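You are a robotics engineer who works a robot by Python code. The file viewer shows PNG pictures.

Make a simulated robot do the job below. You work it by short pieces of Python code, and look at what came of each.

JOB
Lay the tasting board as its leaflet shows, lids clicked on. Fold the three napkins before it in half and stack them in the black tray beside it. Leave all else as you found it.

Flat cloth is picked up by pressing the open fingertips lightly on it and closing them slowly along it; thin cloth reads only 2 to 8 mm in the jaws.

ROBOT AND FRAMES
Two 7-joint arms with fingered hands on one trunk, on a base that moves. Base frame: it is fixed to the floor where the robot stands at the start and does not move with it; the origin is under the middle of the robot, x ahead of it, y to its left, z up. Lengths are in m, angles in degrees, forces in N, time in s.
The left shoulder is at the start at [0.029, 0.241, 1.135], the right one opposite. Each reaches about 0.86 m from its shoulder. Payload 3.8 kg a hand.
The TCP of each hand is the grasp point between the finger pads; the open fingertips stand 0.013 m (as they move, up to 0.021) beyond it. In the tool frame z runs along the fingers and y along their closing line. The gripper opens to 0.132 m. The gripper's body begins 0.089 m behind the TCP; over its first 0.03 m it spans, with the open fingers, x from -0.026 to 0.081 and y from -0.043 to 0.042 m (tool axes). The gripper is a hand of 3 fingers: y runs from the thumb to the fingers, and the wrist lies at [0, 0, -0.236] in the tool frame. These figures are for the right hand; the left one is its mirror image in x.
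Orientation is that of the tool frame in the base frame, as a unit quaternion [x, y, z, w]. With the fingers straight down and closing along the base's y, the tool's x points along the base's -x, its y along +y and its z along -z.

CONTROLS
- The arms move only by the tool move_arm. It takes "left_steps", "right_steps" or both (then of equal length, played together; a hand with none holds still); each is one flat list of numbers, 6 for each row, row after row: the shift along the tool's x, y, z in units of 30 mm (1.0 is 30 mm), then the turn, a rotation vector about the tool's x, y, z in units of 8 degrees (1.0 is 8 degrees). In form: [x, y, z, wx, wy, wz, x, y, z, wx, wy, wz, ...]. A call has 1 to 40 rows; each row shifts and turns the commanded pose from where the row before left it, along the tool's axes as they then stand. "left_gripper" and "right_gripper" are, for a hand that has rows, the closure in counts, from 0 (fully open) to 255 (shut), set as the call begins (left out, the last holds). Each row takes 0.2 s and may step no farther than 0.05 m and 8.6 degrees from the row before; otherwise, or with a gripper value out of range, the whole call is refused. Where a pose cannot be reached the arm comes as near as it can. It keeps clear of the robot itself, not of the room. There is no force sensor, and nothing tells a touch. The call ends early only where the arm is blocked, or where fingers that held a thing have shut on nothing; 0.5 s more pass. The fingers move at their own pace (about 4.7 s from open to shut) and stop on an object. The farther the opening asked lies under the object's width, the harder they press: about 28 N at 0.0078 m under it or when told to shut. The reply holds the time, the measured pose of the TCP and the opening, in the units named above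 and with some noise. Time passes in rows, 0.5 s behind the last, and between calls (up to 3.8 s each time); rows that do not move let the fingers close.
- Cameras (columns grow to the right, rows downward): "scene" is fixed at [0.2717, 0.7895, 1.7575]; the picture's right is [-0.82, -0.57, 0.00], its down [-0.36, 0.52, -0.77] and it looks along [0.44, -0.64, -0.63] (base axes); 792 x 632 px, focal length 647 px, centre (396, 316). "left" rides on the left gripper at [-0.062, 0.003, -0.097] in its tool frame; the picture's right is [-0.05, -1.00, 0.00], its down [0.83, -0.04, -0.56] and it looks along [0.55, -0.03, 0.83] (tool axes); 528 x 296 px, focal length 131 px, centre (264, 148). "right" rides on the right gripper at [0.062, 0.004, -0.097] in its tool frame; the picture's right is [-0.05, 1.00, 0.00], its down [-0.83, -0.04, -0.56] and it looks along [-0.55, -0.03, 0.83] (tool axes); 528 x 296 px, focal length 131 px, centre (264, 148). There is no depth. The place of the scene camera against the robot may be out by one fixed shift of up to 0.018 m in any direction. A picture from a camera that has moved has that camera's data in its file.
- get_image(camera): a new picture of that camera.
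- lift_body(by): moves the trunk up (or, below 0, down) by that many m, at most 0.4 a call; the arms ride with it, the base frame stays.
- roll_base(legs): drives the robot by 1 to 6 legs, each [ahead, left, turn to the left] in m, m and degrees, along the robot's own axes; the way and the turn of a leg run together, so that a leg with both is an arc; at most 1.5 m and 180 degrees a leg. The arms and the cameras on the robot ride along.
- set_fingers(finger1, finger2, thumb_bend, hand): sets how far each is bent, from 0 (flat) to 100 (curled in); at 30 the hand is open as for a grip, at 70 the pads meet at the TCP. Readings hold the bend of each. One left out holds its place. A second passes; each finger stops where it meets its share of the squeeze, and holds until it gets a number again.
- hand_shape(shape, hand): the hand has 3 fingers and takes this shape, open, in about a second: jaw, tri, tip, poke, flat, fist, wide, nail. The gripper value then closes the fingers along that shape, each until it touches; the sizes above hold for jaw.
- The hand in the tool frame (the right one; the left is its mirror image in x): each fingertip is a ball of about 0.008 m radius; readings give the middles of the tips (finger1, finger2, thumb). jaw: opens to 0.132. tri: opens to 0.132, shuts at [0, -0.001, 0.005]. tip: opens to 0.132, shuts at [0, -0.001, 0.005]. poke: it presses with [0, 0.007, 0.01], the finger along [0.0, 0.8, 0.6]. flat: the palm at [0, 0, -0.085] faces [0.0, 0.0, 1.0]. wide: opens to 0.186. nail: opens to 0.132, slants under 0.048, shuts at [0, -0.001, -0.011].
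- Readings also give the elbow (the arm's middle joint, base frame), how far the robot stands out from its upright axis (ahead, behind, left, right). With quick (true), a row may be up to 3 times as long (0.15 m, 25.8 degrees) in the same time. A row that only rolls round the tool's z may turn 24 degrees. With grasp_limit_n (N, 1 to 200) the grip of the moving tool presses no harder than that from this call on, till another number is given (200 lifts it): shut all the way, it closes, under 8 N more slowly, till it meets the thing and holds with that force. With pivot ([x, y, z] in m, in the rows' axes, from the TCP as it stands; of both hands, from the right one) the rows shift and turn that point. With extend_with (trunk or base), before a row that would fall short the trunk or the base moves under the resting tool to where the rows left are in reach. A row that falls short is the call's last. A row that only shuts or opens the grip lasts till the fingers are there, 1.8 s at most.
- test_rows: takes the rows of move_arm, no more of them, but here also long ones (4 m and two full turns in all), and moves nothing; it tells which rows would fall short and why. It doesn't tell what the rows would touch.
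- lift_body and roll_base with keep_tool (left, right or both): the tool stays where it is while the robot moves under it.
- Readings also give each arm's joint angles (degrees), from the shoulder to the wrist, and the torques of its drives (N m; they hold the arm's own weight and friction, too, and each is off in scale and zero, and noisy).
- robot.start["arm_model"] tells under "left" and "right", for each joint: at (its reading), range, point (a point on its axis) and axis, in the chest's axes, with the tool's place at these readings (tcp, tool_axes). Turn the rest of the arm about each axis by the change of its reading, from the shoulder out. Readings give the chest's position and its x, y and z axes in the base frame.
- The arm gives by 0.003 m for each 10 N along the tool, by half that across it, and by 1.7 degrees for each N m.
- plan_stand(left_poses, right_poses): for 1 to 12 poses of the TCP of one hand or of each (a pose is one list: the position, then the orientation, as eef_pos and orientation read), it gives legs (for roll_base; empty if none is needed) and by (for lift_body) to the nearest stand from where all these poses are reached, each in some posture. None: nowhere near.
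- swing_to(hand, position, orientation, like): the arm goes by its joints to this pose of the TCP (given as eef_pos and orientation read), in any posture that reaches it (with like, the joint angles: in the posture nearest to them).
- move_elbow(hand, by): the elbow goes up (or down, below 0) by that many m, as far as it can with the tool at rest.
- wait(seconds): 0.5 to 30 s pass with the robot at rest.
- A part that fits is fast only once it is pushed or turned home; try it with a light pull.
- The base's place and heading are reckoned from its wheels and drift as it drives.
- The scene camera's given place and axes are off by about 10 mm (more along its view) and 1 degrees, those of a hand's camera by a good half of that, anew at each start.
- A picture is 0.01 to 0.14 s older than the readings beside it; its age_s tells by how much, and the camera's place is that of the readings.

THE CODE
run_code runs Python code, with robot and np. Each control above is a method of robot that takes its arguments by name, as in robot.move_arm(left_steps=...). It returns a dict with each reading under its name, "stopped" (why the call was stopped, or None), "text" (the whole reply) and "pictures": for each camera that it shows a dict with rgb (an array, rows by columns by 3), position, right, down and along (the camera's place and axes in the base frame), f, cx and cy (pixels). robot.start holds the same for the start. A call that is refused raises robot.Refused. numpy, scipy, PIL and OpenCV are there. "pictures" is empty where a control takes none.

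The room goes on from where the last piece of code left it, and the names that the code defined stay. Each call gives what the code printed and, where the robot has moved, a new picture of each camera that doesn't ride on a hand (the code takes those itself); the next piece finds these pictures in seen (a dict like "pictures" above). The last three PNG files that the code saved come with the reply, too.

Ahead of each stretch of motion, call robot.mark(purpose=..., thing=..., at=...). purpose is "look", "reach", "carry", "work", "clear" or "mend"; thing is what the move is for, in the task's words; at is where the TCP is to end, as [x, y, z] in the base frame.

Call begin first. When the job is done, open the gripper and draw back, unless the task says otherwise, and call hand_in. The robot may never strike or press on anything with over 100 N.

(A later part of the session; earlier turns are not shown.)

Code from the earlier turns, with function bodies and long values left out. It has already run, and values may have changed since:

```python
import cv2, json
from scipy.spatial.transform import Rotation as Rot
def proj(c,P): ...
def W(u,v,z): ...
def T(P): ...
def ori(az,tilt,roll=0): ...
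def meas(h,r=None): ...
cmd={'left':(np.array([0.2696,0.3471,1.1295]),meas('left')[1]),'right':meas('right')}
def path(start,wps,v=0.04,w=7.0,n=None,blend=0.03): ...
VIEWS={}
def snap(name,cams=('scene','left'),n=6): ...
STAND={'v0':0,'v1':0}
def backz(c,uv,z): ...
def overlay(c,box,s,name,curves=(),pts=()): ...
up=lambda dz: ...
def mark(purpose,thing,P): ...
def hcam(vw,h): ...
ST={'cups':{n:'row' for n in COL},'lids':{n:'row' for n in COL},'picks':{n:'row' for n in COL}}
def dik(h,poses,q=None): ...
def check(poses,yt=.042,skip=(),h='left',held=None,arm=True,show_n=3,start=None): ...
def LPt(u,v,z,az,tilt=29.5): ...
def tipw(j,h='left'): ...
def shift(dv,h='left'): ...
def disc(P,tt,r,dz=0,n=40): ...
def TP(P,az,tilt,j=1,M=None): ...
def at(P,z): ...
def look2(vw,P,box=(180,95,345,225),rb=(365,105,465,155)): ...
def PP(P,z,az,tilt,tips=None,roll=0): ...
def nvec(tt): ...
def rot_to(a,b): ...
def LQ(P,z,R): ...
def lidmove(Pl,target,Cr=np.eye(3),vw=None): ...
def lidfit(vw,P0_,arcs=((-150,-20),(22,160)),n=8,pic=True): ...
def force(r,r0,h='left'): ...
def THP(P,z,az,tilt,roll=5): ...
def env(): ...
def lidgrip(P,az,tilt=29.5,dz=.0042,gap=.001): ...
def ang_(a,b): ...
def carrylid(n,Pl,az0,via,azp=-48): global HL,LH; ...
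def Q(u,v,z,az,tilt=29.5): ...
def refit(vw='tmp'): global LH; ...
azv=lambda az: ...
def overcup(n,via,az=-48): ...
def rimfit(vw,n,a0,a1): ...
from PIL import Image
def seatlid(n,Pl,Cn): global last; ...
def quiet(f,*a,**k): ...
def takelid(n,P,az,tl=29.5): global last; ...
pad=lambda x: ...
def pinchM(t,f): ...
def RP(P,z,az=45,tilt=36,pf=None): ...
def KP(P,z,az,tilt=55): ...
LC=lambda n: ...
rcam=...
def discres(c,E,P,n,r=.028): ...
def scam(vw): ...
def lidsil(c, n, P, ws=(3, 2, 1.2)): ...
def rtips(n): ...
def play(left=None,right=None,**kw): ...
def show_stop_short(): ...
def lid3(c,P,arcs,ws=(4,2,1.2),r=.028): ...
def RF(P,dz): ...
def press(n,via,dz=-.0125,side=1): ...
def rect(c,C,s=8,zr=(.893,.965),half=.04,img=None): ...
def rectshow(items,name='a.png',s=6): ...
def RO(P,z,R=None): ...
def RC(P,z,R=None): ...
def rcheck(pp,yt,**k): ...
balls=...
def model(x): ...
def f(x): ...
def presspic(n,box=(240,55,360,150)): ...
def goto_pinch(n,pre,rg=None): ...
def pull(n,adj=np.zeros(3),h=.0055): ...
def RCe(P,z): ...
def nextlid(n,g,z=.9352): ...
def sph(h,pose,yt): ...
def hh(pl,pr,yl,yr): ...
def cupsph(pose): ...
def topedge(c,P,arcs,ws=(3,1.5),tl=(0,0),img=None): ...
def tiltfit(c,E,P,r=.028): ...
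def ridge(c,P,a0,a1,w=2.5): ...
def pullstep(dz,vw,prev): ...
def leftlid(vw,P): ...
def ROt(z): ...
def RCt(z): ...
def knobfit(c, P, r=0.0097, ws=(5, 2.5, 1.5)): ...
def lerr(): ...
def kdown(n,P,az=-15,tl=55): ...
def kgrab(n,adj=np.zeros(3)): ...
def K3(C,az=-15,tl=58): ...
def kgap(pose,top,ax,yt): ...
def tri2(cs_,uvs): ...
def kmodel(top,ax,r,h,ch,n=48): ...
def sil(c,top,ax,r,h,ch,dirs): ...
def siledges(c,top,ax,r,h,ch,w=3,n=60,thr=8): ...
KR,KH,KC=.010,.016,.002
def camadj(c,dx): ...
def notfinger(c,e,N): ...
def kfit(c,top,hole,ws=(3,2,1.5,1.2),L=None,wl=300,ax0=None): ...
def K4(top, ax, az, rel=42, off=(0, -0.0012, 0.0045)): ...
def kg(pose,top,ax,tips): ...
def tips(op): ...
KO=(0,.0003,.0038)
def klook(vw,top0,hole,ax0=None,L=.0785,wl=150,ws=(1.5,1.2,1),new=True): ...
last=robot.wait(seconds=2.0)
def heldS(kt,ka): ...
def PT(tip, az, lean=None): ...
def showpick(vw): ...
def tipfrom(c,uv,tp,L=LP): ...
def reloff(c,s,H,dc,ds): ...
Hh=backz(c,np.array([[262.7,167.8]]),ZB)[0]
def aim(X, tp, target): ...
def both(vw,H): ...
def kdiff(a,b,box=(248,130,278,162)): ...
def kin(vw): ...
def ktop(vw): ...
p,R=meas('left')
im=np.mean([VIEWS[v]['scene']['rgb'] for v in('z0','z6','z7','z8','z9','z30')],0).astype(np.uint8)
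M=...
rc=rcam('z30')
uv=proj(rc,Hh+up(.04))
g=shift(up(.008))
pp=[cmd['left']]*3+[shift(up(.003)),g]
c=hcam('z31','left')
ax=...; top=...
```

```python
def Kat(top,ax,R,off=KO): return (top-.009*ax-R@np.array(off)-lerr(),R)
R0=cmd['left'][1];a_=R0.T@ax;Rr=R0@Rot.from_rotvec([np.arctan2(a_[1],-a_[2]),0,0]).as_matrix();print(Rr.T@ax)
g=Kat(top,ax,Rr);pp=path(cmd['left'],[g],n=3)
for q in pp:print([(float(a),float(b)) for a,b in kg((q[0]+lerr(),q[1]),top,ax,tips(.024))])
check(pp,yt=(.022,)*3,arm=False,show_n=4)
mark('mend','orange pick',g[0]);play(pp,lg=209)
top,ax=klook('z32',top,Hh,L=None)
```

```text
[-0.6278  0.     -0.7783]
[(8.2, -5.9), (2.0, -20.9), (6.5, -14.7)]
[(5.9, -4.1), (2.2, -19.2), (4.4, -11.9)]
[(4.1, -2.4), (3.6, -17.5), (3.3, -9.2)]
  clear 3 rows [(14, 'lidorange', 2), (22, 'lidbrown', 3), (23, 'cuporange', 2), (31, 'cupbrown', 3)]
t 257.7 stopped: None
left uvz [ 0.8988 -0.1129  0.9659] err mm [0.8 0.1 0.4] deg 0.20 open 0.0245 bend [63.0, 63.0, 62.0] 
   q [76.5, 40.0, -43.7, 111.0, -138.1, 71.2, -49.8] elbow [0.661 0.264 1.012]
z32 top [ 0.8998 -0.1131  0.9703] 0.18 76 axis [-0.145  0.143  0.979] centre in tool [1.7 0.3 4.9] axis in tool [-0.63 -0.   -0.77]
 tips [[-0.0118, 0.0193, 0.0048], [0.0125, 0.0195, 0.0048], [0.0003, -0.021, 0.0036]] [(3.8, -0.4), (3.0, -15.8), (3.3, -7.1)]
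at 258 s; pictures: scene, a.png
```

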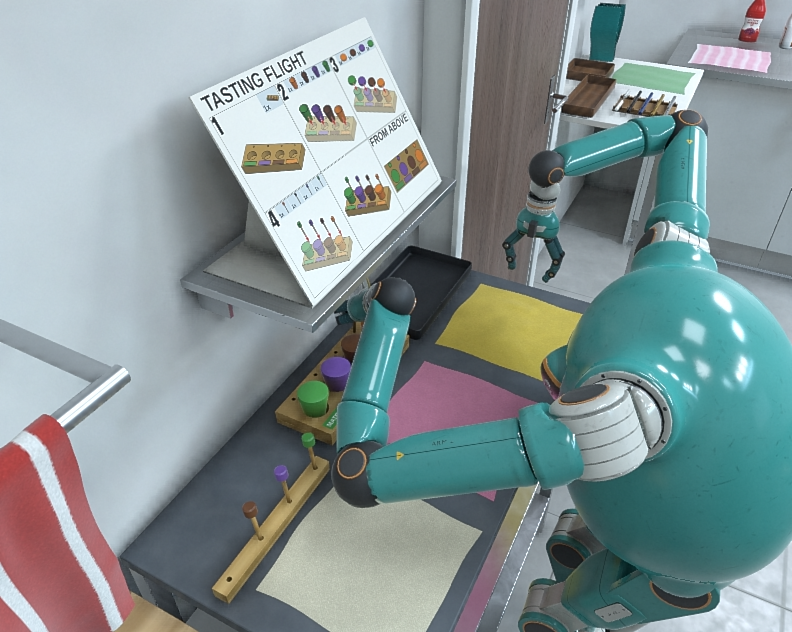

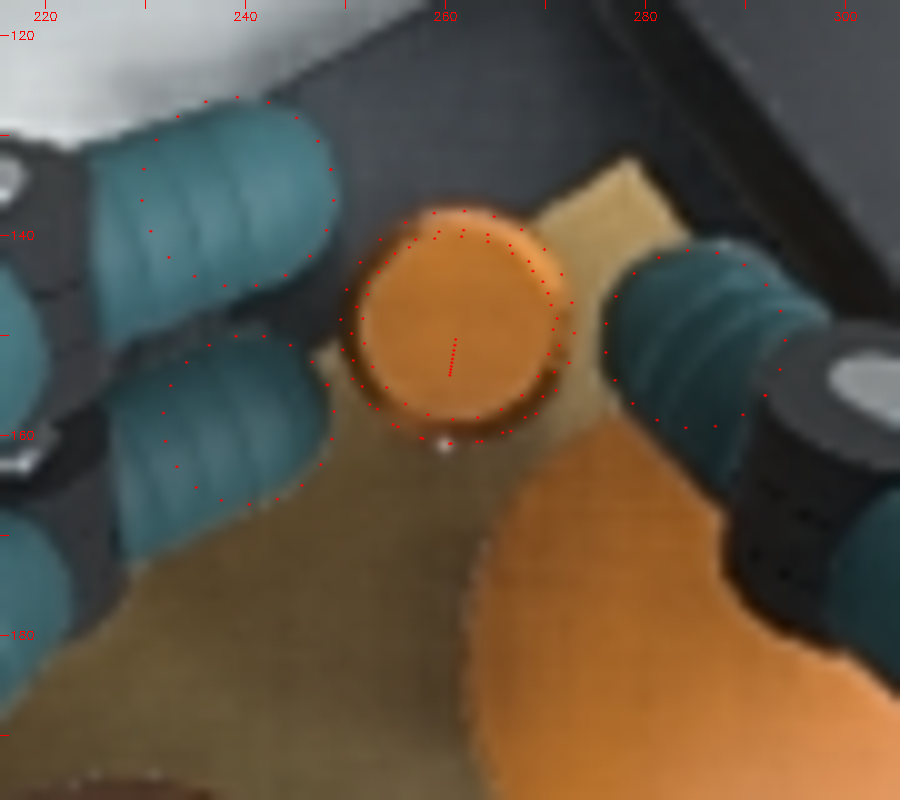

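```python
g=shift(cmd['left'][1]@np.array([.0012,0,.0008]))
r=play([g]*3,lg=255);print(r['left_fingertips'])
top,ax=klook('z33',top,Hh,L=None);p,R=meas('left');kt=R.T@(top-p);ka=R.T@ax;Lk=np.linalg.norm(top-Hh);print(Lk)
Rl=Rot.align_vectors([up(1.)],[ax])[0].as_matrix();p0,R0=cmd['left']
def ups(hh): return (Hh+up(hh)+Rl@(p0-top),Rl@R0)
pp=path(cmd['left'],[ups(.0765)],n=3)+[ups(.075),ups(.0732)]
cl=check(pp,yt=(.016,)*3,show_n=4)
if cl>6 and r['left_opening']>.011:
    mark('work','orange pick',pp[-1][0]);r=play(pp);print(r['left_fingertips'])
    p,R=meas('left');top,ax=klook('z34',p+R@kt,Hh,L=None);print(np.linalg.norm(top-Hh),T(top-Hh)*1000)
```

```text
t 258.8 stopped: None
left uvz [ 0.8993 -0.1133  0.9637] err mm [ 1.4 -0.3 -0.3] deg 0.27 open 0.0147 bend [66.0, 66.0, 65.0] 
   q [76.3, 39.9, -43.9, 110.9, -138.3, 71.0, -49.8] elbow [0.661 0.264 1.01 ]
[[-0.0121, 0.0141, 0.0066], [0.0123, 0.0154, 0.0046], [-0.0004, -0.0152, 0.0035]]
z33 top [ 0.8998 -0.1127  0.9707] 0.18 53 axis [-0.145  0.148  0.978] centre in tool [0.1 0.5 2.6] axis in tool [-0.63  0.   -0.78]
 tips [[-0.0121, 0.0141, 0.0066], [0.0123, 0.0154, 0.0046], [-0.0004, -0.0152, 0.0035]] [(0.1, -4.4), (-0.6, -18.2), (-2.3, -9.4)]
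0.07695135478868657
  pred q [  85.   36.  -46.  100. -128.   80.  -54.] elbow [0.686 0.226 1.045]
  clear 5 rows [(14, 'lidorange', 1), (17, 'shelf', 3), (23, 'cuporange', 1), (23, 'lidbrown', 1)]
t 260.1 stopped: None
left uvz [ 0.9092 -0.123   0.9628] err mm [1.1 0.4 0.5] deg 0.18 open 0.014 bend [67.0, 66.0, 65.0] 
   q [85.5, 35.7, -46.3, 100.1, -128.5, 79.8, -54.1] elbow [0.686 0.226 1.045]
[[-0.0115, 0.0127, 0.0051], [0.0123, 0.0154, 0.0046], [-0.0004, -0.0152, 0.0035]]
z34 top [ 0.9107 -0.1239  0.9696] 0.14 63 axis [-0.004  0.002  1.   ] centre in tool [0.  0.2 2.8] axis in tool [-0.63  0.   -0.78]
 tips [[-0.0115, 0.0127, 0.0051], [0.0123, 0.0154, 0.0046], [-0.0004, -0.0152, 0.0035]] [(-1.7, -3.5), (-0.3, -18.1), (-2.6, -9.4)]
0.07417330315572811 [-0.2922  0.1851 74.1725]
at 260 s; pictures: scene, a.png
```

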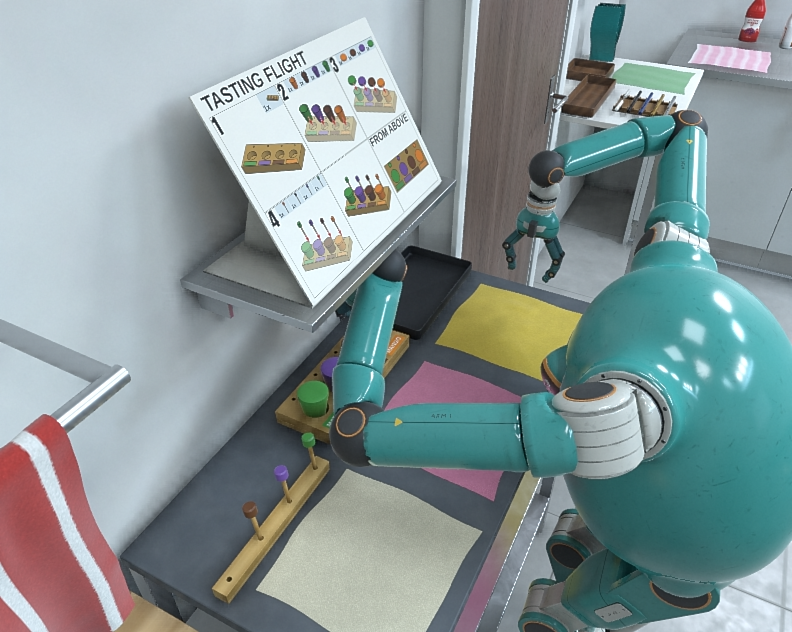

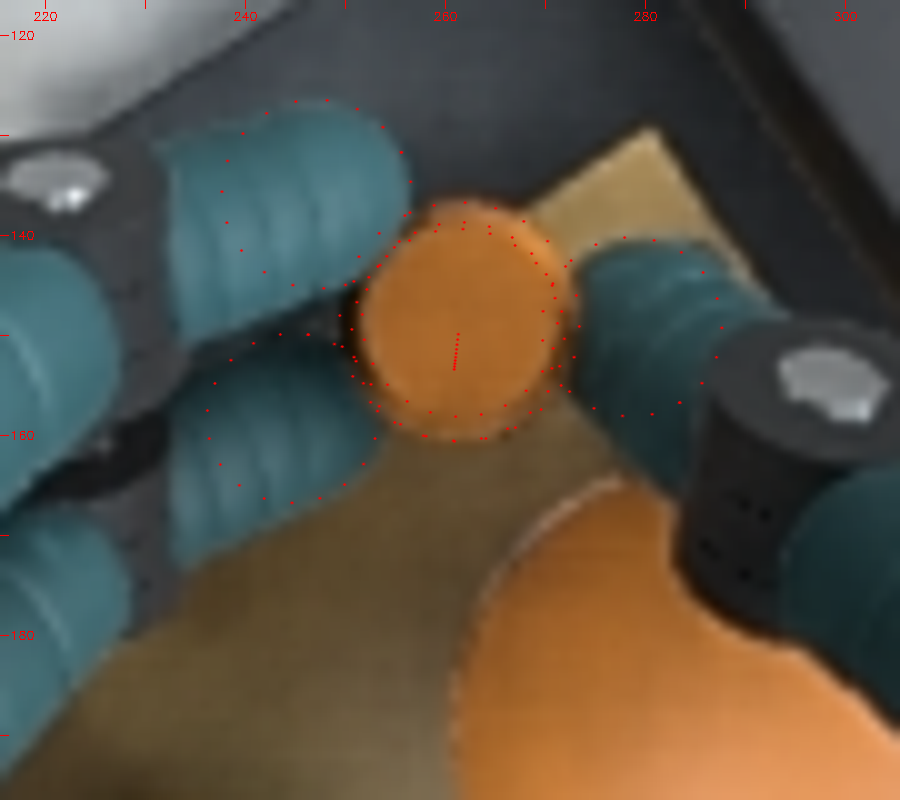

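```python
r0=last;g=shift(-up(.0018)+at(Hh-top,0));r=play([g]);print(r['left_fingertips'],force(r,r0))
p,R=meas('left');top,ax=klook('z35',p+R@kt,Hh,L=None);print(T(top-Hh)*1000)
mark('clear','orange pick',g[0]+up(.006))
r=play([g,g,g,(g[0]+up(.006),g[1])],lg=197)
top,ax=klook('z36',top,Hh,L=None,ws=(2,1.5,1.2));print(T(top-Hh)*1000)
```

```text
t 260.4 stopped: None
left uvz [ 0.9092 -0.1231  0.9625] err mm [0.8 0.5 2. ] deg 0.28 open 0.0143 bend [67.0, 66.0, 65.0] 
   q [85.4, 35.7, -46.4, 100.1, -128.7, 79.7, -54.1] elbow [0.686 0.226 1.045]
[[-0.0115, 0.0127, 0.0051], [0.0123, 0.0154, 0.0046], [-0.0004, -0.0152, 0.0035]] [ 0.8 -0.5  2.2]
z35 top [ 0.9106 -0.124   0.9696] 0.13 63 axis [-0.004  0.     1.   ] centre in tool [-0.2  0.1  2.6] axis in tool [-0.63  0.   -0.78]
 tips [[-0.0115, 0.0127, 0.0051], [0.0123, 0.0154, 0.0046], [-0.0004, -0.0152, 0.0035]] [(-1.7, -3.8), (-0.2, -18.4), (-2.7, -9.6)]
[-0.327   0.0229 74.1469]
t 262.4 stopped: None
left uvz [ 0.9088 -0.1232  0.966 ] err mm [ 0.4  0.4 -0.5] deg 0.12 open 0.0295 bend [61.0, 61.0, 61.0] 
   q [85.8, 35.7, -46.2, 100.1, -128.2, 80.2, -54.1] elbow [0.687 0.226 1.047]
z36 top [ 0.9132 -0.129   0.9598] 0.18 71 axis [ 0.034 -0.076  0.997] centre in tool [ 4.6 -1.8 15.7] axis in tool [-0.68 -0.04 -0.73]
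 tips [[-0.0121, 0.0226, 0.0059], [0.0116, 0.023, 0.005], [-0.0001, -0.0239, 0.004]] [(11.0, 8.7), (9.8, -6.9), (5.4, 3.6)]
[ 2.2088 -4.9175 64.3841]
at 262 s; pictures: scene, a.png
```

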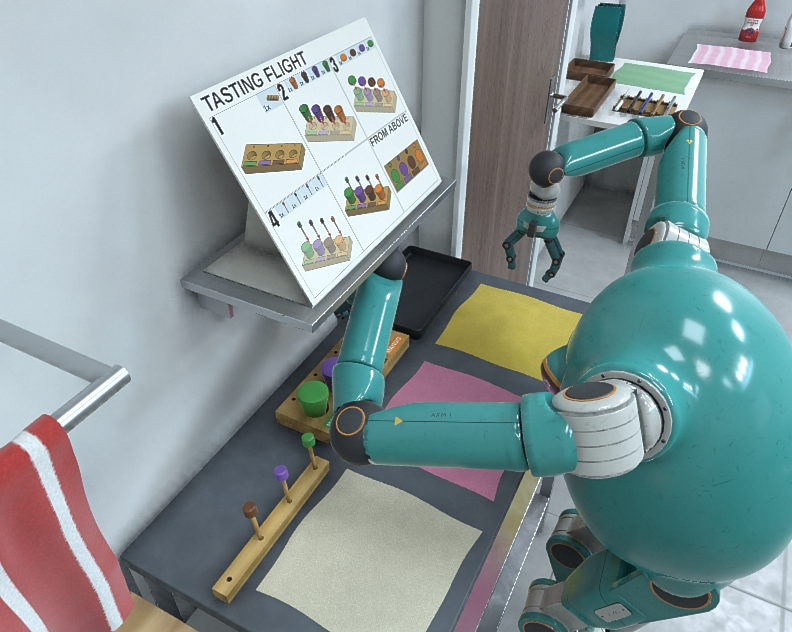

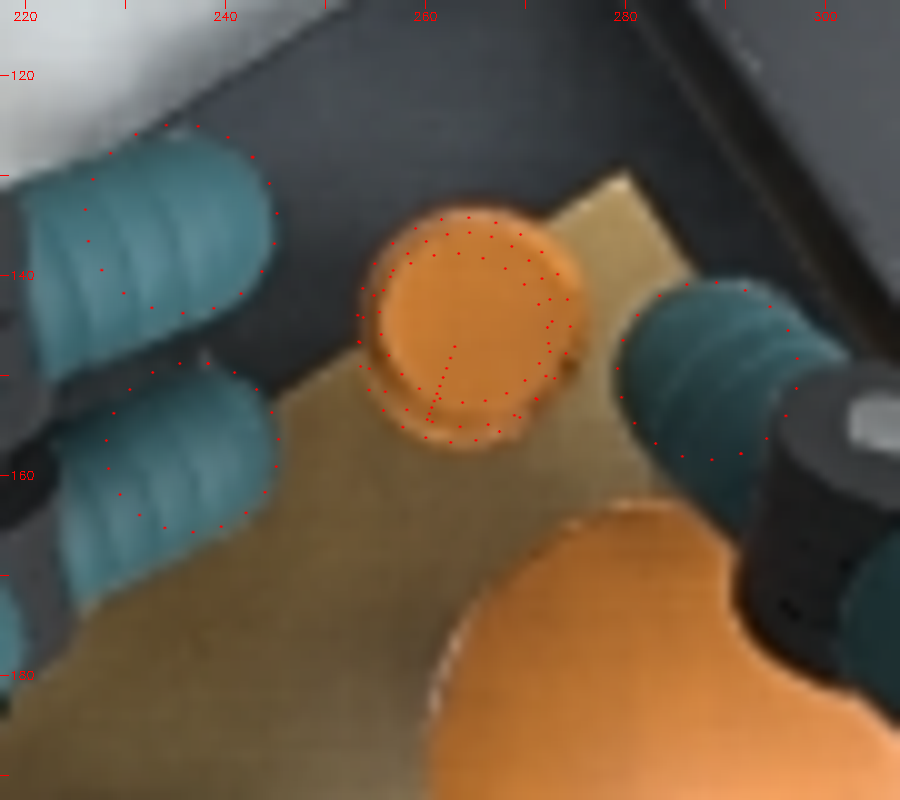

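```python
c=hcam('z36','left')
for z in(.965,.97):
    top,ax=klook('z36',backz(c,np.array([[265,144.]]),z)[0],Hh,L=None,ws=(1.2,1,1),new=False);print(T(top-Hh)*1000,np.degrees(np.arccos(ax[2])))
```

```text
z36 top [ 0.9118 -0.1289  0.9692] 0.11 89 axis [ 0.011 -0.066  0.998] centre in tool [-0.6 -2.5  7.9] axis in tool [-0.66 -0.04 -0.75]
 tips [[-0.0121, 0.0226, 0.0059], [0.0116, 0.023, 0.005], [-0.0001, -0.0239, 0.004]] [(8.5, -0.9), (9.5, -16.0), (3.5, -5.5)]
[ 0.8038 -4.8651 73.7403] 3.825730728279439
z36 top [ 0.9118 -0.1289  0.9693] 0.12 89 axis [ 0.011 -0.066  0.998] centre in tool [-0.6 -2.5  7.8] axis in tool [-0.66 -0.04 -0.75]
 tips [[-0.0121, 0.0226, 0.0059], [0.0116, 0.023, 0.005], [-0.0001, -0.0239, 0.004]] [(8.5, -1.0), (9.5, -16.1), (3.5, -5.6)]
[ 0.8025 -4.8485 73.8161] 3.808954053692928
at 262 s; pictures: a.png
```

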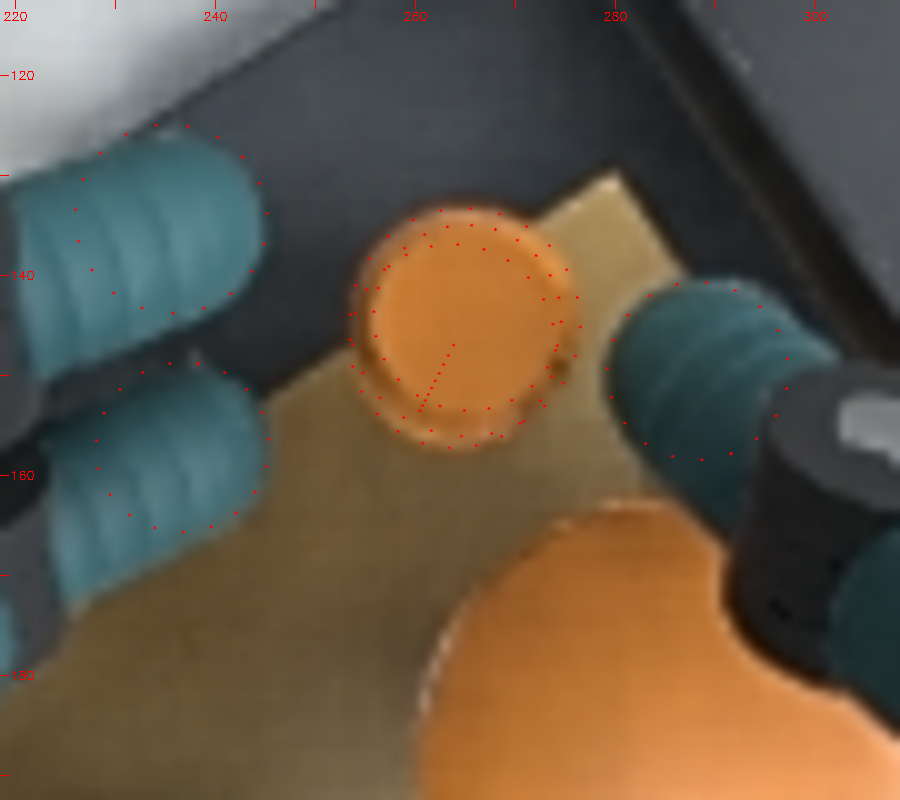

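```python
R0=cmd['left'][1];f2=np.array(last['left_fingertips'][1]);le=lerr()
def F2(P): return (P-R0@f2-le,R0)
a=F2(top+up(.008+.006));s0=cmd['left']
pp=path(s0,[(at(s0[0],a[0][2]+.002),R0),(a[0]+up(.002),R0),a],n=5,blend=.006)
for q in pp:print([(float(a_),float(b_)) for a_,b_ in kg((q[0]+le,q[1]),top,ax,last['left_fingertips'])])
check(pp,yt=(.023,)*3,show_n=3)
ctr=at(Hh,top[2])
dn=[F2(top+up(.009)),F2(top+up(.007)),F2(top*.5+ctr*.5+up(.005)),F2(ctr+up(.003)),F2(ctr+up(.001)),F2(ctr+up(.0))]
check(dn,yt=(.023,)*3,show_n=3,start=a,arm=False)
mark('work','orange pick',dn[-1][0]);r0=last
r=play(pp+dn);print(r['left_fingertips'],force(r,r0),'f2 above old top',(tipw(1)-top)[2])
snap('z37',('left',),n=8);STAND['z37']=1;c=hcam('z37','left');overlay(c,(200,120,290,200),10,'a.png',kmodel(ctr,up(1.),KR,KH,KC,24)+balls(c,'left'))
```

```text
[(10.8, 6.6), (10.0, -8.5), (3.9, 2.0)]
[(20.4, 20.9), (12.4, 5.8), (12.6, 16.3)]
[(24.7, 29.8), (11.6, 14.7), (24.0, 25.2)]
[(23.8, 30.7), (7.6, 15.6), (33.8, 26.1)]
[(22.6, 29.1), (6.0, 14.0), (37.0, 24.5)]
  pred q [  91.   32.  -46.   98. -127.   83.  -52.] elbow [0.697 0.199 1.065]
  clear 5 rows [(-15, 'shelf', 4), (21, 'lidorange', 1), (30, 'cuporange', 1)]
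  clear 6 rows [(-10, 'shelf', 1), (28, 'lidorange', 6), (37, 'cuporange', 6)]
t 263.7 stopped: stopped in row 5 (left hand): the arm was blocked; the commanded pose is now the measured one
left uvz [ 0.9069 -0.1263  0.9834] err mm [ 5.2 20.3  2.5] deg 1.25 open 0.0295 bend [61.0, 61.0, 61.0] 
   q [88.5, 35.2, -45.8, 99.1, -125.9, 82.5, -53.4] elbow [0.691 0.219 1.061]
time: 263.7
left_eef_pos: [0.9153, -0.026, 0.9834]
left_orientation: [0.24, 0.915, -0.082, 0.314]
left_opening: 0.0295
left_shape: jaw
left_bend: [61.0, 61.0, 61.0]
left_fingertips: [[-0.0121, 0.0226, 0.0059], [0.0116, 0.023, 0.005], [-0.0001, -0.0239, 0.004]]
left_joint angles: [88.5, 35.2, -45.8, 99.1, -125.9, 82.5, -53.4]
left_joint torques: [20.26, 2.49, 6.73, 1.4, -0.24, -0.35, -0.03]
left_elbow: [0.6631, 0.294, 1.0612]
right_eef_pos: [0.6822, -0.3517, 0.9566]
right_orientation: [0.744, -0.668, -0.001, -0.002]
right_opening: 0.064
right_shape: jaw
right_bend: [51.0, 51.0, 51.0]
right_fingertips: [[0.0119, 0.0402, 0.0051], [-0.0114, 0.0403, 0.0051], [0.0002, -0.0412, 0.0041]]
right_joint angles: [43.2, 111.1, -17.0, 135.4, 108.2, -79.9, -130.8]
right_joint torques: [6.36, 9.59, 2.16, -2.67, -0.11, 0.34, -0.43]
right_elbow: [0.4909, -0.58, 1.2349]
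left joints allow a turn about the tool's z of: [130.0, -260.0]
trunk travel left (down, up): [-0.425, 0.057]
robot x, y, heading: [0.324, -0.0527, 6.2]
stands out: [0.63, 0.28, 0.38, 0.62]
chest position: [0.3475, -0.0514, 1.1297]
chest axes: [[0.9353, 0.1012, -0.339], [-0.1077, 0.9942, -0.0004], [0.337, 0.0369, 0.9408]]
stopped in row 5 (left hand): the arm was blocked; the commanded pose is now the measured one
[[-0.0121, 0.0226, 0.0059], [0.0116, 0.023, 0.005], [-0.0001, -0.0239, 0.004]] [-0.2  3.5 -6.3] f2 above old top 0.003074426584268486
at 264 s; pictures: scene, a.png
```

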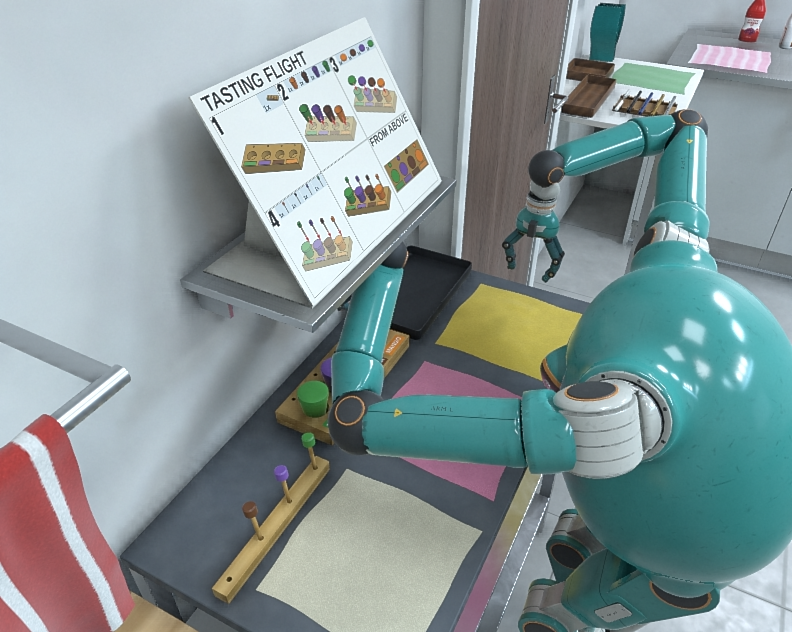

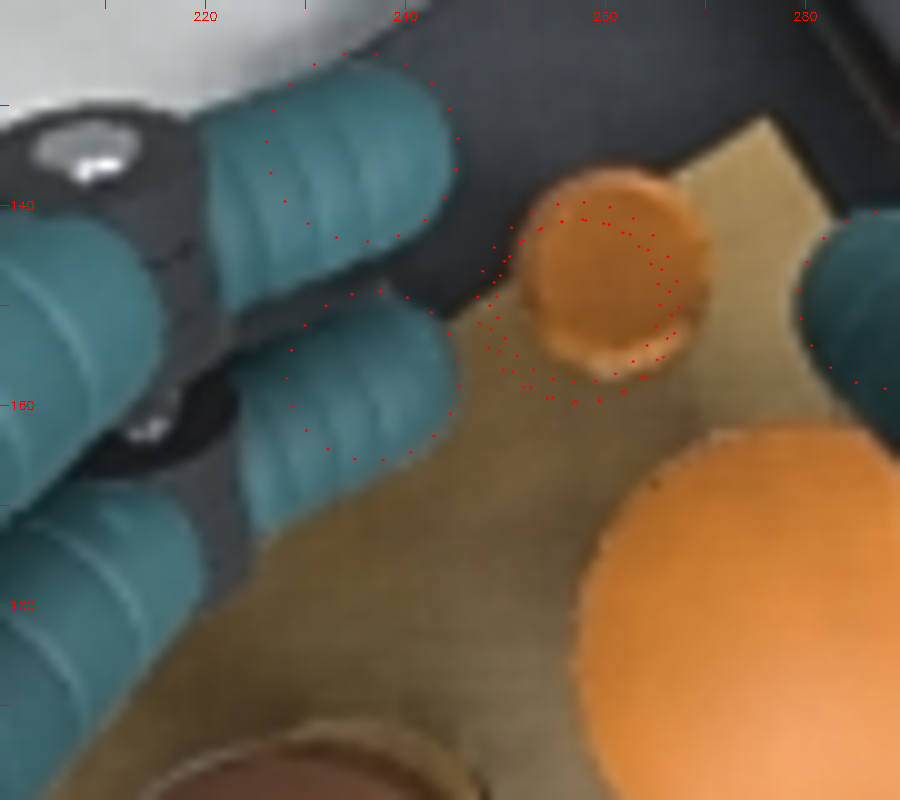

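```python
def go(pp,minc=6,yt=.022,skip=(),held=None,arm=True,**kw):
    cl=check(pp,yt=(yt,)*3,skip=skip,held=held,arm=arm,show_n=4)
    assert cl>=minc,'too close'
    return play(pp,**kw)
print(T(cmd['left'][0]),T(meas('left')[0]))
R0=ori(-32,52);le=np.array(W(.0006,.0004,-.0003))
g=(cmd['left'][0]-up(.001),R0);pp=path(cmd['left'],[g],n=3)
for q in pp:print([(float(a_),float(b_)) for a_,b_ in kg(q,top,ax,last['left_fingertips'])])
cl=check(pp[1:],yt=(.023,)*3,show_n=3,start=pp[0])
assert check(pp[-1:],yt=(.023,)*3,start=pp[-1])>10
mark('mend','shelf',g[0]);r=play(pp);print(force(r,r0))
snap('z38',('scene','left'),n=8);STAND['z38']=1
A=VIEWS['z30']['scene']['rgb'].astype(int);B=VIEWS['z38']['scene']['rgb'].astype(int)
Image.fromarray(np.clip(np.abs(A-B)*4,0,255).astype(np.uint8)).save('b.png')
top,ax=klook('z38',top,Hh,L=.074,wl=100,ws=(1.5,1.2,1),new=False);print(T(top-Hh)*1000)
```

```text
[ 0.9069 -0.1263  0.9834] [ 0.9069 -0.1263  0.9834]
[(15.2, 16.9), (7.2, 0.7), (11.8, 11.9)]
[(15.7, 17.6), (6.8, 0.0), (11.7, 11.8)]
[(16.1, 18.2), (6.4, -0.6), (11.6, 11.8)]
  pred q [  81.   37.  -47.  110. -143.   75.  -44.] elbow [0.675 0.244 1.026]
  clear 2 rows [(16, 'shelf', 1), (34, 'lidorange', 1), (42, 'cuporange', 2)]
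  pred q [  81.   38.  -47.  110. -143.   75.  -44.] elbow [0.675 0.244 1.028]
  clear 1 rows [(34, 'lidorange', 1), (38, 'shelf', 1), (42, 'cuporange', 1)]
t 264.7 stopped: None
left uvz [ 0.9065 -0.1266  0.9833] err mm [-0.4 -0.4  0.9] deg 0.36 open 0.0295 bend [61.0, 61.0, 61.0] 
   q [81.1, 37.4, -46.5, 109.7, -142.5, 74.9, -44.2] elbow [0.675 0.243 1.026]
[-1.2  2.5  1.4]
z38 top [ 0.9117 -0.1289  0.9685] 0.12 85 axis [ 0.011 -0.066  0.998] centre in tool [15.5  1.3 18.8] axis in tool [-0.81 -0.05 -0.58]
 tips [[-0.0121, 0.0226, 0.0059], [0.0116, 0.023, 0.005], [-0.0001, -0.0239, 0.004]] [(17.1, 19.9), (6.3, 1.1), (13.0, 13.4)]
[ 0.7837 -4.8291 73.0618]
at 265 s; pictures: scene, b.png, a.png
```

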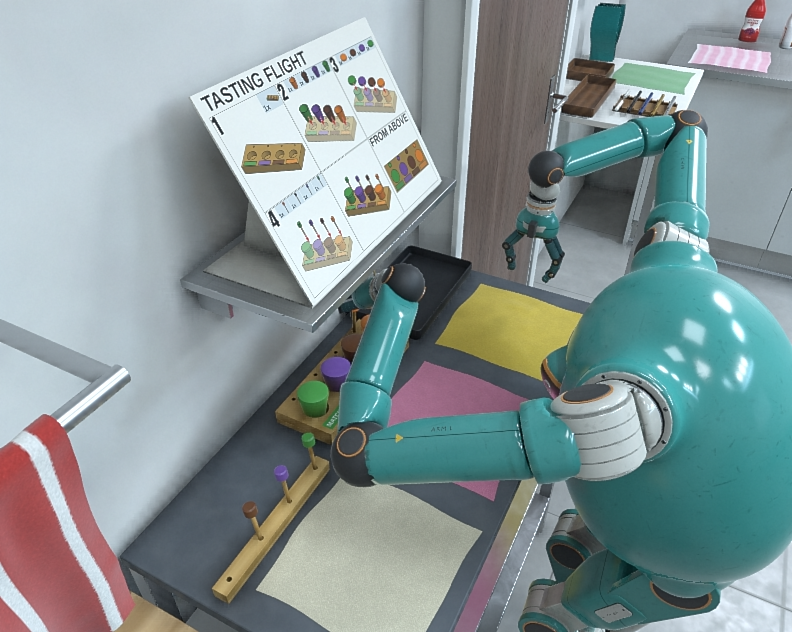

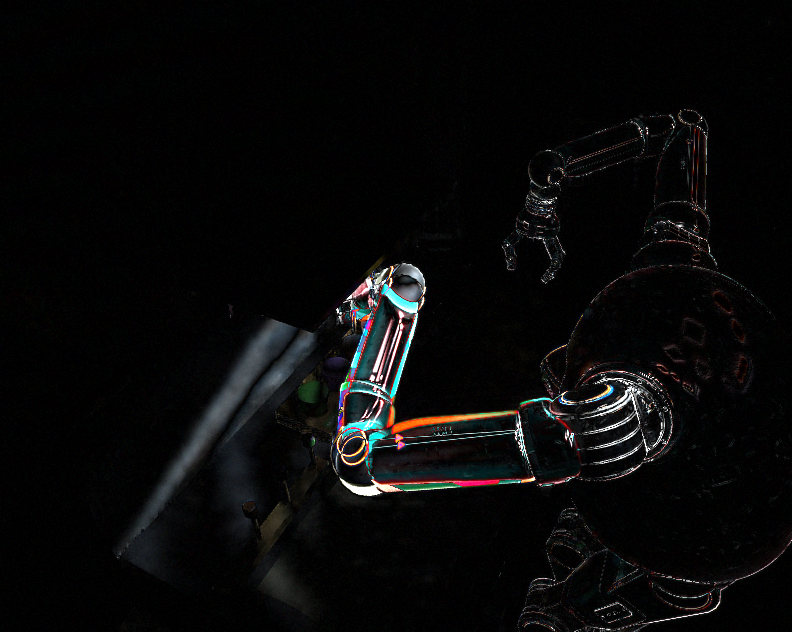

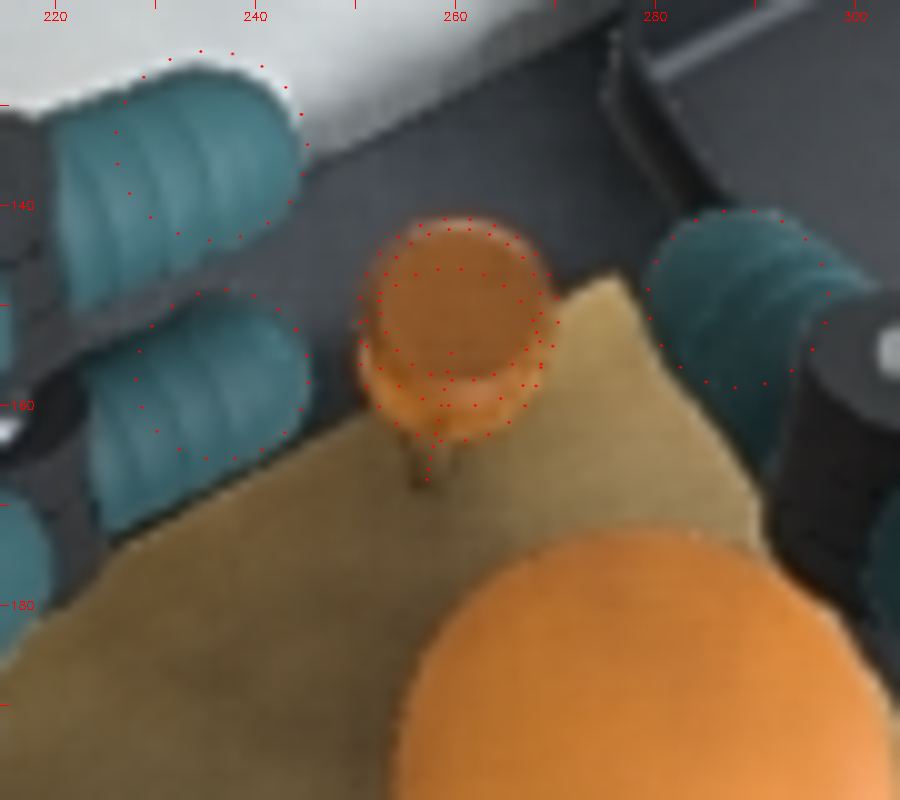

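```python
R0=cmd['left'][1];f2=np.array(last['left_fingertips'][1]);le=lerr()*.5;top=at(top,Hh[2]+.0738)
a=F2(top+up(.008+.005));s0=cmd['left']
pp=path(s0,[(at(s0[0],a[0][2]+.002),R0),(a[0]+up(.002),R0),a],n=4,blend=.008)
print([min(float(a_) for a_,b_ in kg((q[0]+le,q[1]),top,ax,last['left_fingertips'])) for q in pp])
ctr=at(Hh,top[2])
dn=[F2(top+up(.009)),F2(top+up(.0065)),F2(top*.5+ctr*.5+up(.004)),F2(ctr+up(.002)),F2(ctr+up(.0005))]
mark('work','orange pick',dn[-1][0]);r0=last
r=go(pp+dn,minc=10,yt=.023);print(r['left_fingertips'],force(r,r0),'f2 above old top',(tipw(1)-top)[2])
snap('z39',('left',),n=8);STAND['z39']=1;c=hcam('z39','left');overlay(c,(200,120,290,200),10,'a.png',kmodel(ctr,up(1.),KR,KH,KC,24)+balls(c,'left'))
```

```text
[8.9, 9.5, 6.7, 5.0]
  pred q [  82.   35.  -48.  109. -144.   76.  -42.] elbow [0.679 0.227 1.025]
  clear 9 rows [(25, 'shelf', 2), (28, 'lidorange', 9), (37, 'cuporange', 9), (43, 'wall', 1)]
t 267.0 stopped: None
left uvz [ 0.9007 -0.1462  0.9873] err mm [-1.  -1.1  5.8] deg 0.88 open 0.0295 bend [61.0, 62.0, 61.0] 
   q [82.7, 34.8, -47.8, 109.1, -144.2, 76.1, -42.7] elbow [0.68  0.228 1.028]
[[-0.0121, 0.0226, 0.0059], [0.012, 0.0213, 0.0047], [-0.0001, -0.0239, 0.004]] [ 3.5 -3.8  6.7] f2 above old top 0.00582425495140293
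at 267 s; pictures: scene, a.png
```

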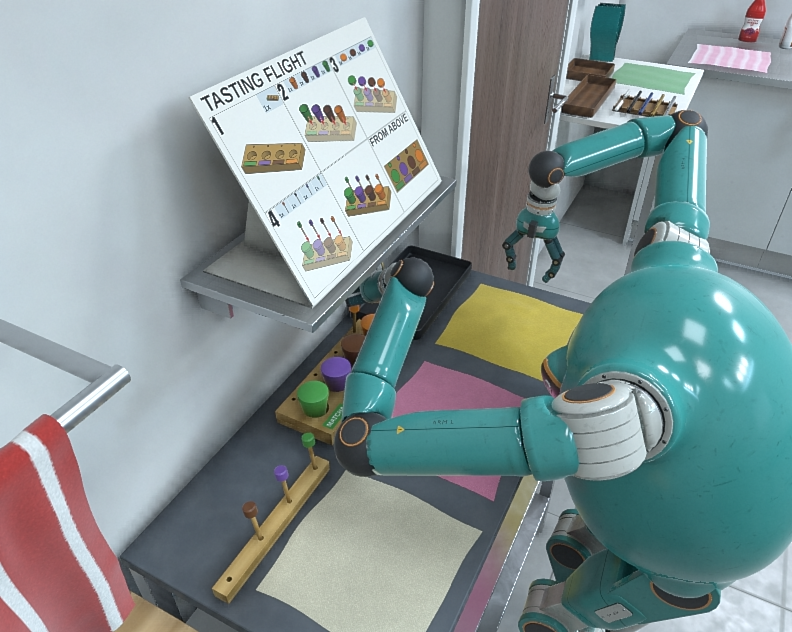

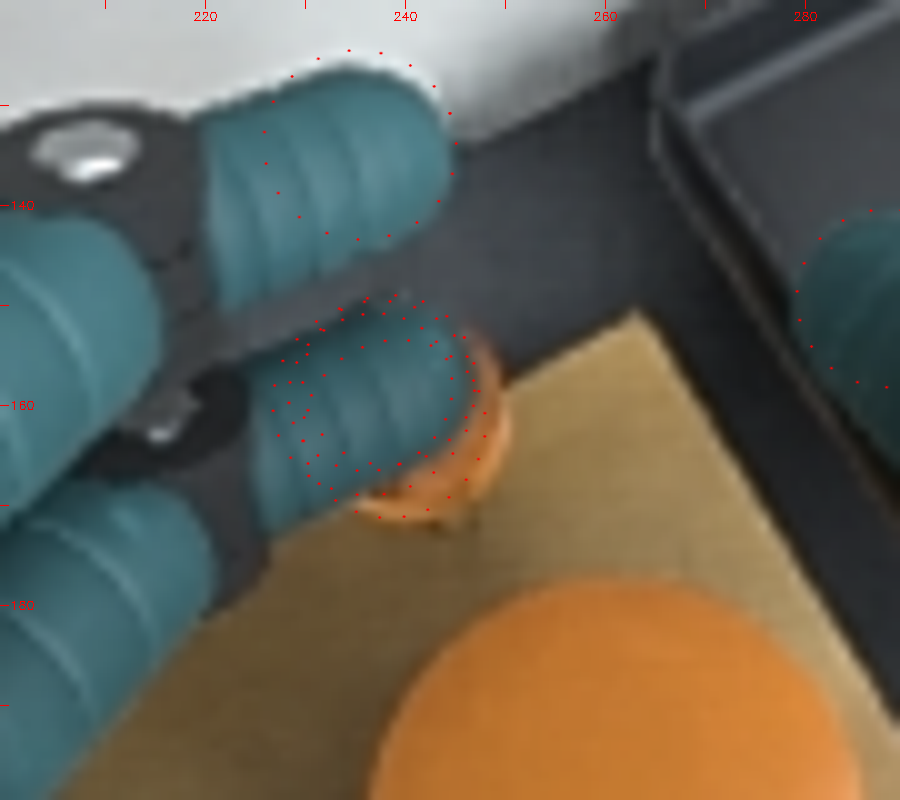

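```python
b=shift(.002*R0[:,1]);r=play([(b[0]-up(.002),R0),(b[0]-up(.0045),R0)]);print(r['left_fingertips'],force(r,r0),'f2 above old top',(tipw(1)-top)[2])
b=(b[0]+at(meas('left')[0]-b[0],0)*.5,R0)
mark('clear','orange pick',b[0]+up(.015))
r=go([(b[0]+up(z),R0) for z in(0,.004,.008,.012,.016)],minc=10,yt=.023)
snap('z40',('scene','left'),n=8);STAND['z40']=1;c=hcam('z40','left');s=scam('z40')
overlay(c,(210,135,280,205),12,'a.png',kmodel(ctr,up(1.),KR,KH,KC,24)+balls(c,'left'))
overlay(s,(335,295,380,340),18,'b.png',kmodel(ctr,up(1.),KR,KH,KC,24))
```

```text
t 267.8 stopped: None
left uvz [ 0.9015 -0.145   0.9878] err mm [-1.2 -1.6 10.8] deg 1.63 open 0.0295 bend [61.0, 61.0, 61.0] 
   q [82.2, 35.0, -47.9, 109.4, -145.2, 75.5, -42.6] elbow [0.678 0.229 1.026]
[[-0.0121, 0.0226, 0.0059], [0.0121, 0.0234, 0.0056], [-0.0001, -0.0239, 0.004]] [ 3.9 -4.  13.3] f2 above old top 0.0057953213132653225
  pred q [  84.   35.  -47.  108. -142.   77.  -43.] elbow [0.681 0.226 1.035]
  clear 5 rows [(24, 'shelf', 5), (27, 'lidorange', 1), (35, 'cuporange', 1), (46, 'lidbrown', 1)]
t 269.1 stopped: None
left uvz [ 0.9015 -0.1451  0.9986] err mm [-0.6 -0.9  1.1] deg 0.41 open 0.0295 bend [61.0, 60.0, 61.0] 
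   q [84.0, 35.0, -47.0, 109.0, -142.6, 77.2, -42.6] elbow [0.683 0.226 1.035]
at 269 s; pictures: scene, a.png, b.png
```

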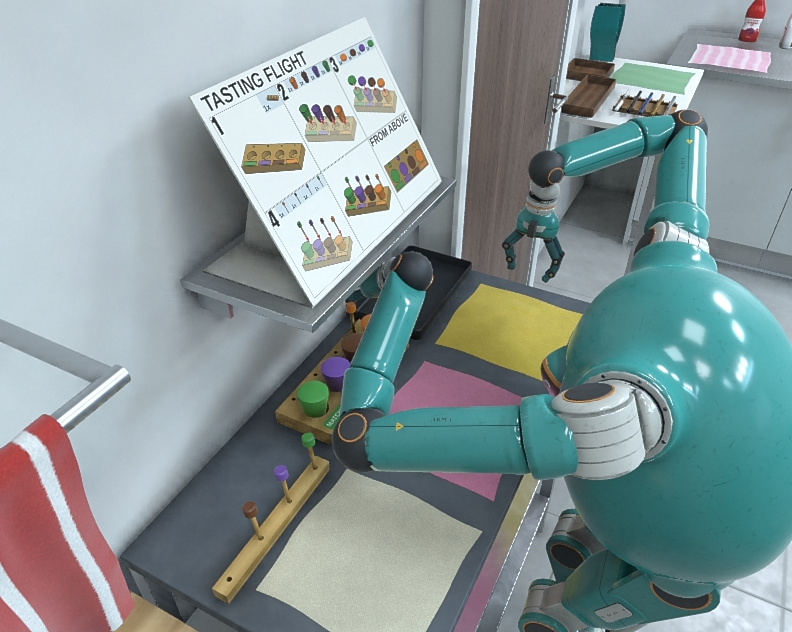

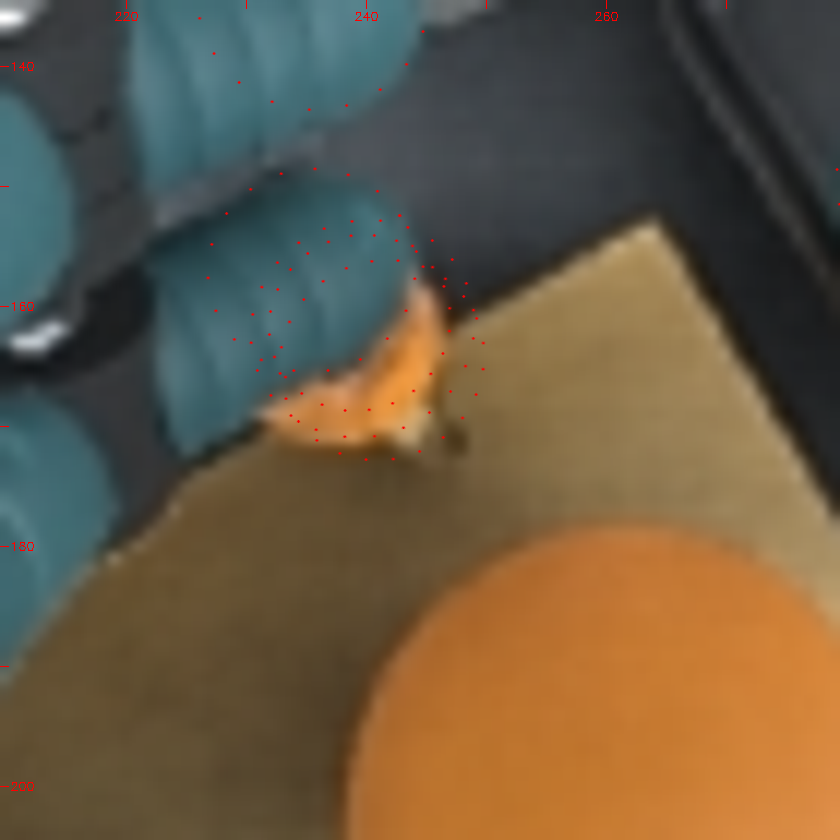

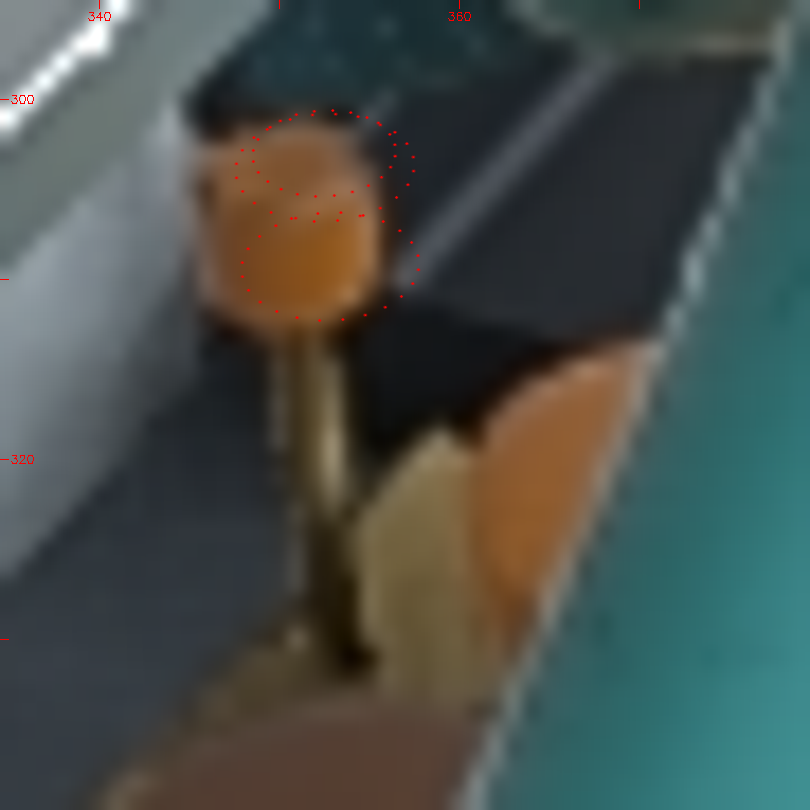

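```python
ST['picks']['orange']='in'
print([k for k in env() if 'orange' in k])
RK={'brown':W(.7905,.3561,.9586),'purple':W(.7905,.2815,.9586),'green':W(.7905,.2065,.9586)}
def KG(top,az=-15): return K4(top,up(1.),az,52,KO)
g=KG(RK['brown']);pre=(g[0]+up(.029),g[1])
pp=path(cmd['left'],[(W(.885,.08,.998),ori(-26,52)),(W(.835,.29,.998),ori(-18,52)),pre],v=.045,blend=.05)
check(pp,yt=(.023,)*3,show_n=5)
for q,J in dik('left',pp)[::2]:print('   ',q.round(0),T(J[3]).round(3))
play(pp,test=True)
```

```text
['cuporange', 'lidorange', 'stickorange', 'knoborange']
  pred q [-34.  87.  49. 120. -94.  34. -82.] elbow [0.318 0.474 1.149]
  clear 14 rows [(6, 'knobbrown', 13), (9, 'knoborange', 1), (9, 'stickbrown', 13), (10, 'stickorange', 1), (23, 'knobpurple', 13)]
    [  83.   38.  -46.  111. -142.   77.  -43.] [0.678 0.243 1.034]
    [  76.   49.  -41.  119. -137.   76.  -44.] [0.648 0.308 1.035]
    [  68.   62.  -34.  124. -131.   70.  -47.] [0.6   0.374 1.046]
    [  57.   75.  -25.  127. -123.   61.  -50.] [0.536 0.429 1.073]
    [  38.   92.  -13.  127. -115.   46.  -53.] [0.46  0.464 1.132]
    [ -31.  104.   45.  120. -104.   28.  -62.] [0.396 0.465 1.203]
    [-34.  90.  48. 120. -96.  33. -79.] [0.333 0.475 1.158]
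14 rows: every row is in reach
left fingertips at the last pose, as now bent (base frame): [[0.76, 0.462, 0.988], [0.746, 0.465, 0.969], [0.744, 0.417, 0.979]]
at 269 s; pictures: scene
```

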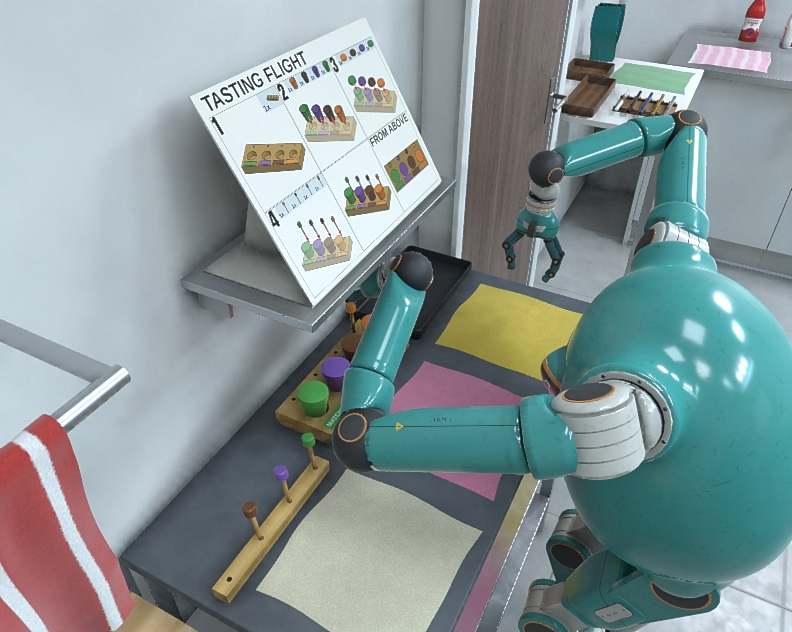

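```python
def jlen(pp,h='left'):
    qs=dik(h,pp);Q=np.array([last[h+'_joint angles']]+[q for q,J in qs]);d=np.abs(np.diff(Q,axis=0));E=np.array([T(J[3]) for q,J in qs])
    return dict(rows=len(pp),sum=d.sum().round(0),maxstep=d.max().round(0),q=Q[-1].round(0),elz=(E[:,2].min().round(3),E[:,2].max().round(3)),el=E[-1].round(3))
for az in(-30,-15,0,15):
  for um in(.835,.86,.885):
    g=KG(RK['brown'],az);pre=(g[0]+up(.029),g[1])
    pp=path(cmd['left'],[(W(.905,.08,.998),ori(-26,52)),(W(um,.32,.998),ori((az-22)/2,52)),(pre[0]+up(.012),pre[1]),pre],v=.045,blend=.05)
    print(az,um,jlen(pp))
```

```text
-30 0.835 {'rows': 14, 'sum': np.float64(678.0), 'maxstep': np.float64(46.0), 'q': array([  76.,  125.,  -82.,  114.,  -14.,   23., -162.]), 'elz': (np.float64(1.034), np.float64(1.263)), 'el': array([0.359, 0.445, 1.259])}
-30 0.86 {'rows': 14, 'sum': np.float64(1103.0), 'maxstep': np.float64(115.0), 'q': array([  39.,  129.,  -54.,  113.,   22.,   24., -192.]), 'elz': (np.float64(1.034), np.float64(1.309)), 'el': array([0.387, 0.421, 1.303])}
-30 0.885 {'rows': 15, 'sum': np.float64(527.0), 'maxstep': np.float64(28.0), 'q': array([ -16.,   81.,   40.,  110.,  -73.,   48., -117.]), 'elz': (np.float64(1.034), np.float64(1.18)), 'el': array([0.33 , 0.475, 1.097])}
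-15 0.835 {'rows': 14, 'sum': np.float64(2870.0), 'maxstep': np.float64(414.0), 'q': array([ -92.,  207.,  270.,  119., -555., -235., -178.]), 'elz': (np.float64(0.976), np.float64(1.253)), 'el': array([0.643, 0.127, 1.021])}
-15 0.86 {'rows': 14, 'sum': np.float64(572.0), 'maxstep': np.float64(30.0), 'q': array([  63.,  129.,  -71.,  124.,  -49.,    5., -115.]), 'elz': (np.float64(1.034), np.float64(1.288)), 'el': array([0.355, 0.432, 1.284])}
-15 0.885 {'rows': 15, 'sum': np.float64(561.0), 'maxstep': np.float64(23.0), 'q': array([  63.,  129.,  -71.,  124.,  -50.,    5., -114.]), 'elz': (np.float64(1.034), np.float64(1.287)), 'el': array([0.355, 0.432, 1.284])}
0 0.835 {'rows': 14, 'sum': np.float64(457.0), 'maxstep': np.float64(28.0), 'q': array([ -14.,   79.,   38.,  129., -121.,   54.,  -53.]), 'elz': (np.float64(1.034), np.float64(1.206)), 'el': array([0.33 , 0.474, 1.085])}
0 0.86 {'rows': 14, 'sum': np.float64(424.0), 'maxstep': np.float64(30.0), 'q': array([ -13.,   79.,   38.,  129., -121.,   54.,  -53.]), 'elz': (np.float64(1.034), np.float64(1.173)), 'el': array([0.33 , 0.474, 1.083])}
0 0.885 {'rows': 15, 'sum': np.float64(521.0), 'maxstep': np.float64(60.0), 'q': array([  74.,  127.,  -76.,  133., -140.,   22.,  -15.]), 'elz': (np.float64(1.034), np.float64(1.272)), 'el': array([0.352, 0.44 , 1.268])}
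15 0.835 {'rows': 15, 'sum': np.float64(420.0), 'maxstep': np.float64(30.0), 'q': array([ -13.,   89.,   32.,  134., -136.,   63.,  -22.]), 'elz': (np.float64(1.034), np.float64(1.182)), 'el': array([0.362, 0.477, 1.13 ])}
15 0.86 {'rows': 15, 'sum': np.float64(433.0), 'maxstep': np.float64(26.0), 'q': array([  -7.,   85.,   29.,  135., -136.,   67.,  -27.]), 'elz': (np.float64(1.034), np.float64(1.196)), 'el': array([0.363, 0.477, 1.102])}
15 0.885 {'rows': 15, 'sum': np.float64(440.0), 'maxstep': np.float64(40.0), 'q': array([ -14.,   89.,   33.,  134., -136.,   63.,  -22.]), 'elz': (np.float64(1.034), np.float64(1.208)), 'el': array([0.362, 0.477, 1.131])}
at 269 s; pictures: none, as the robot has not moved
```

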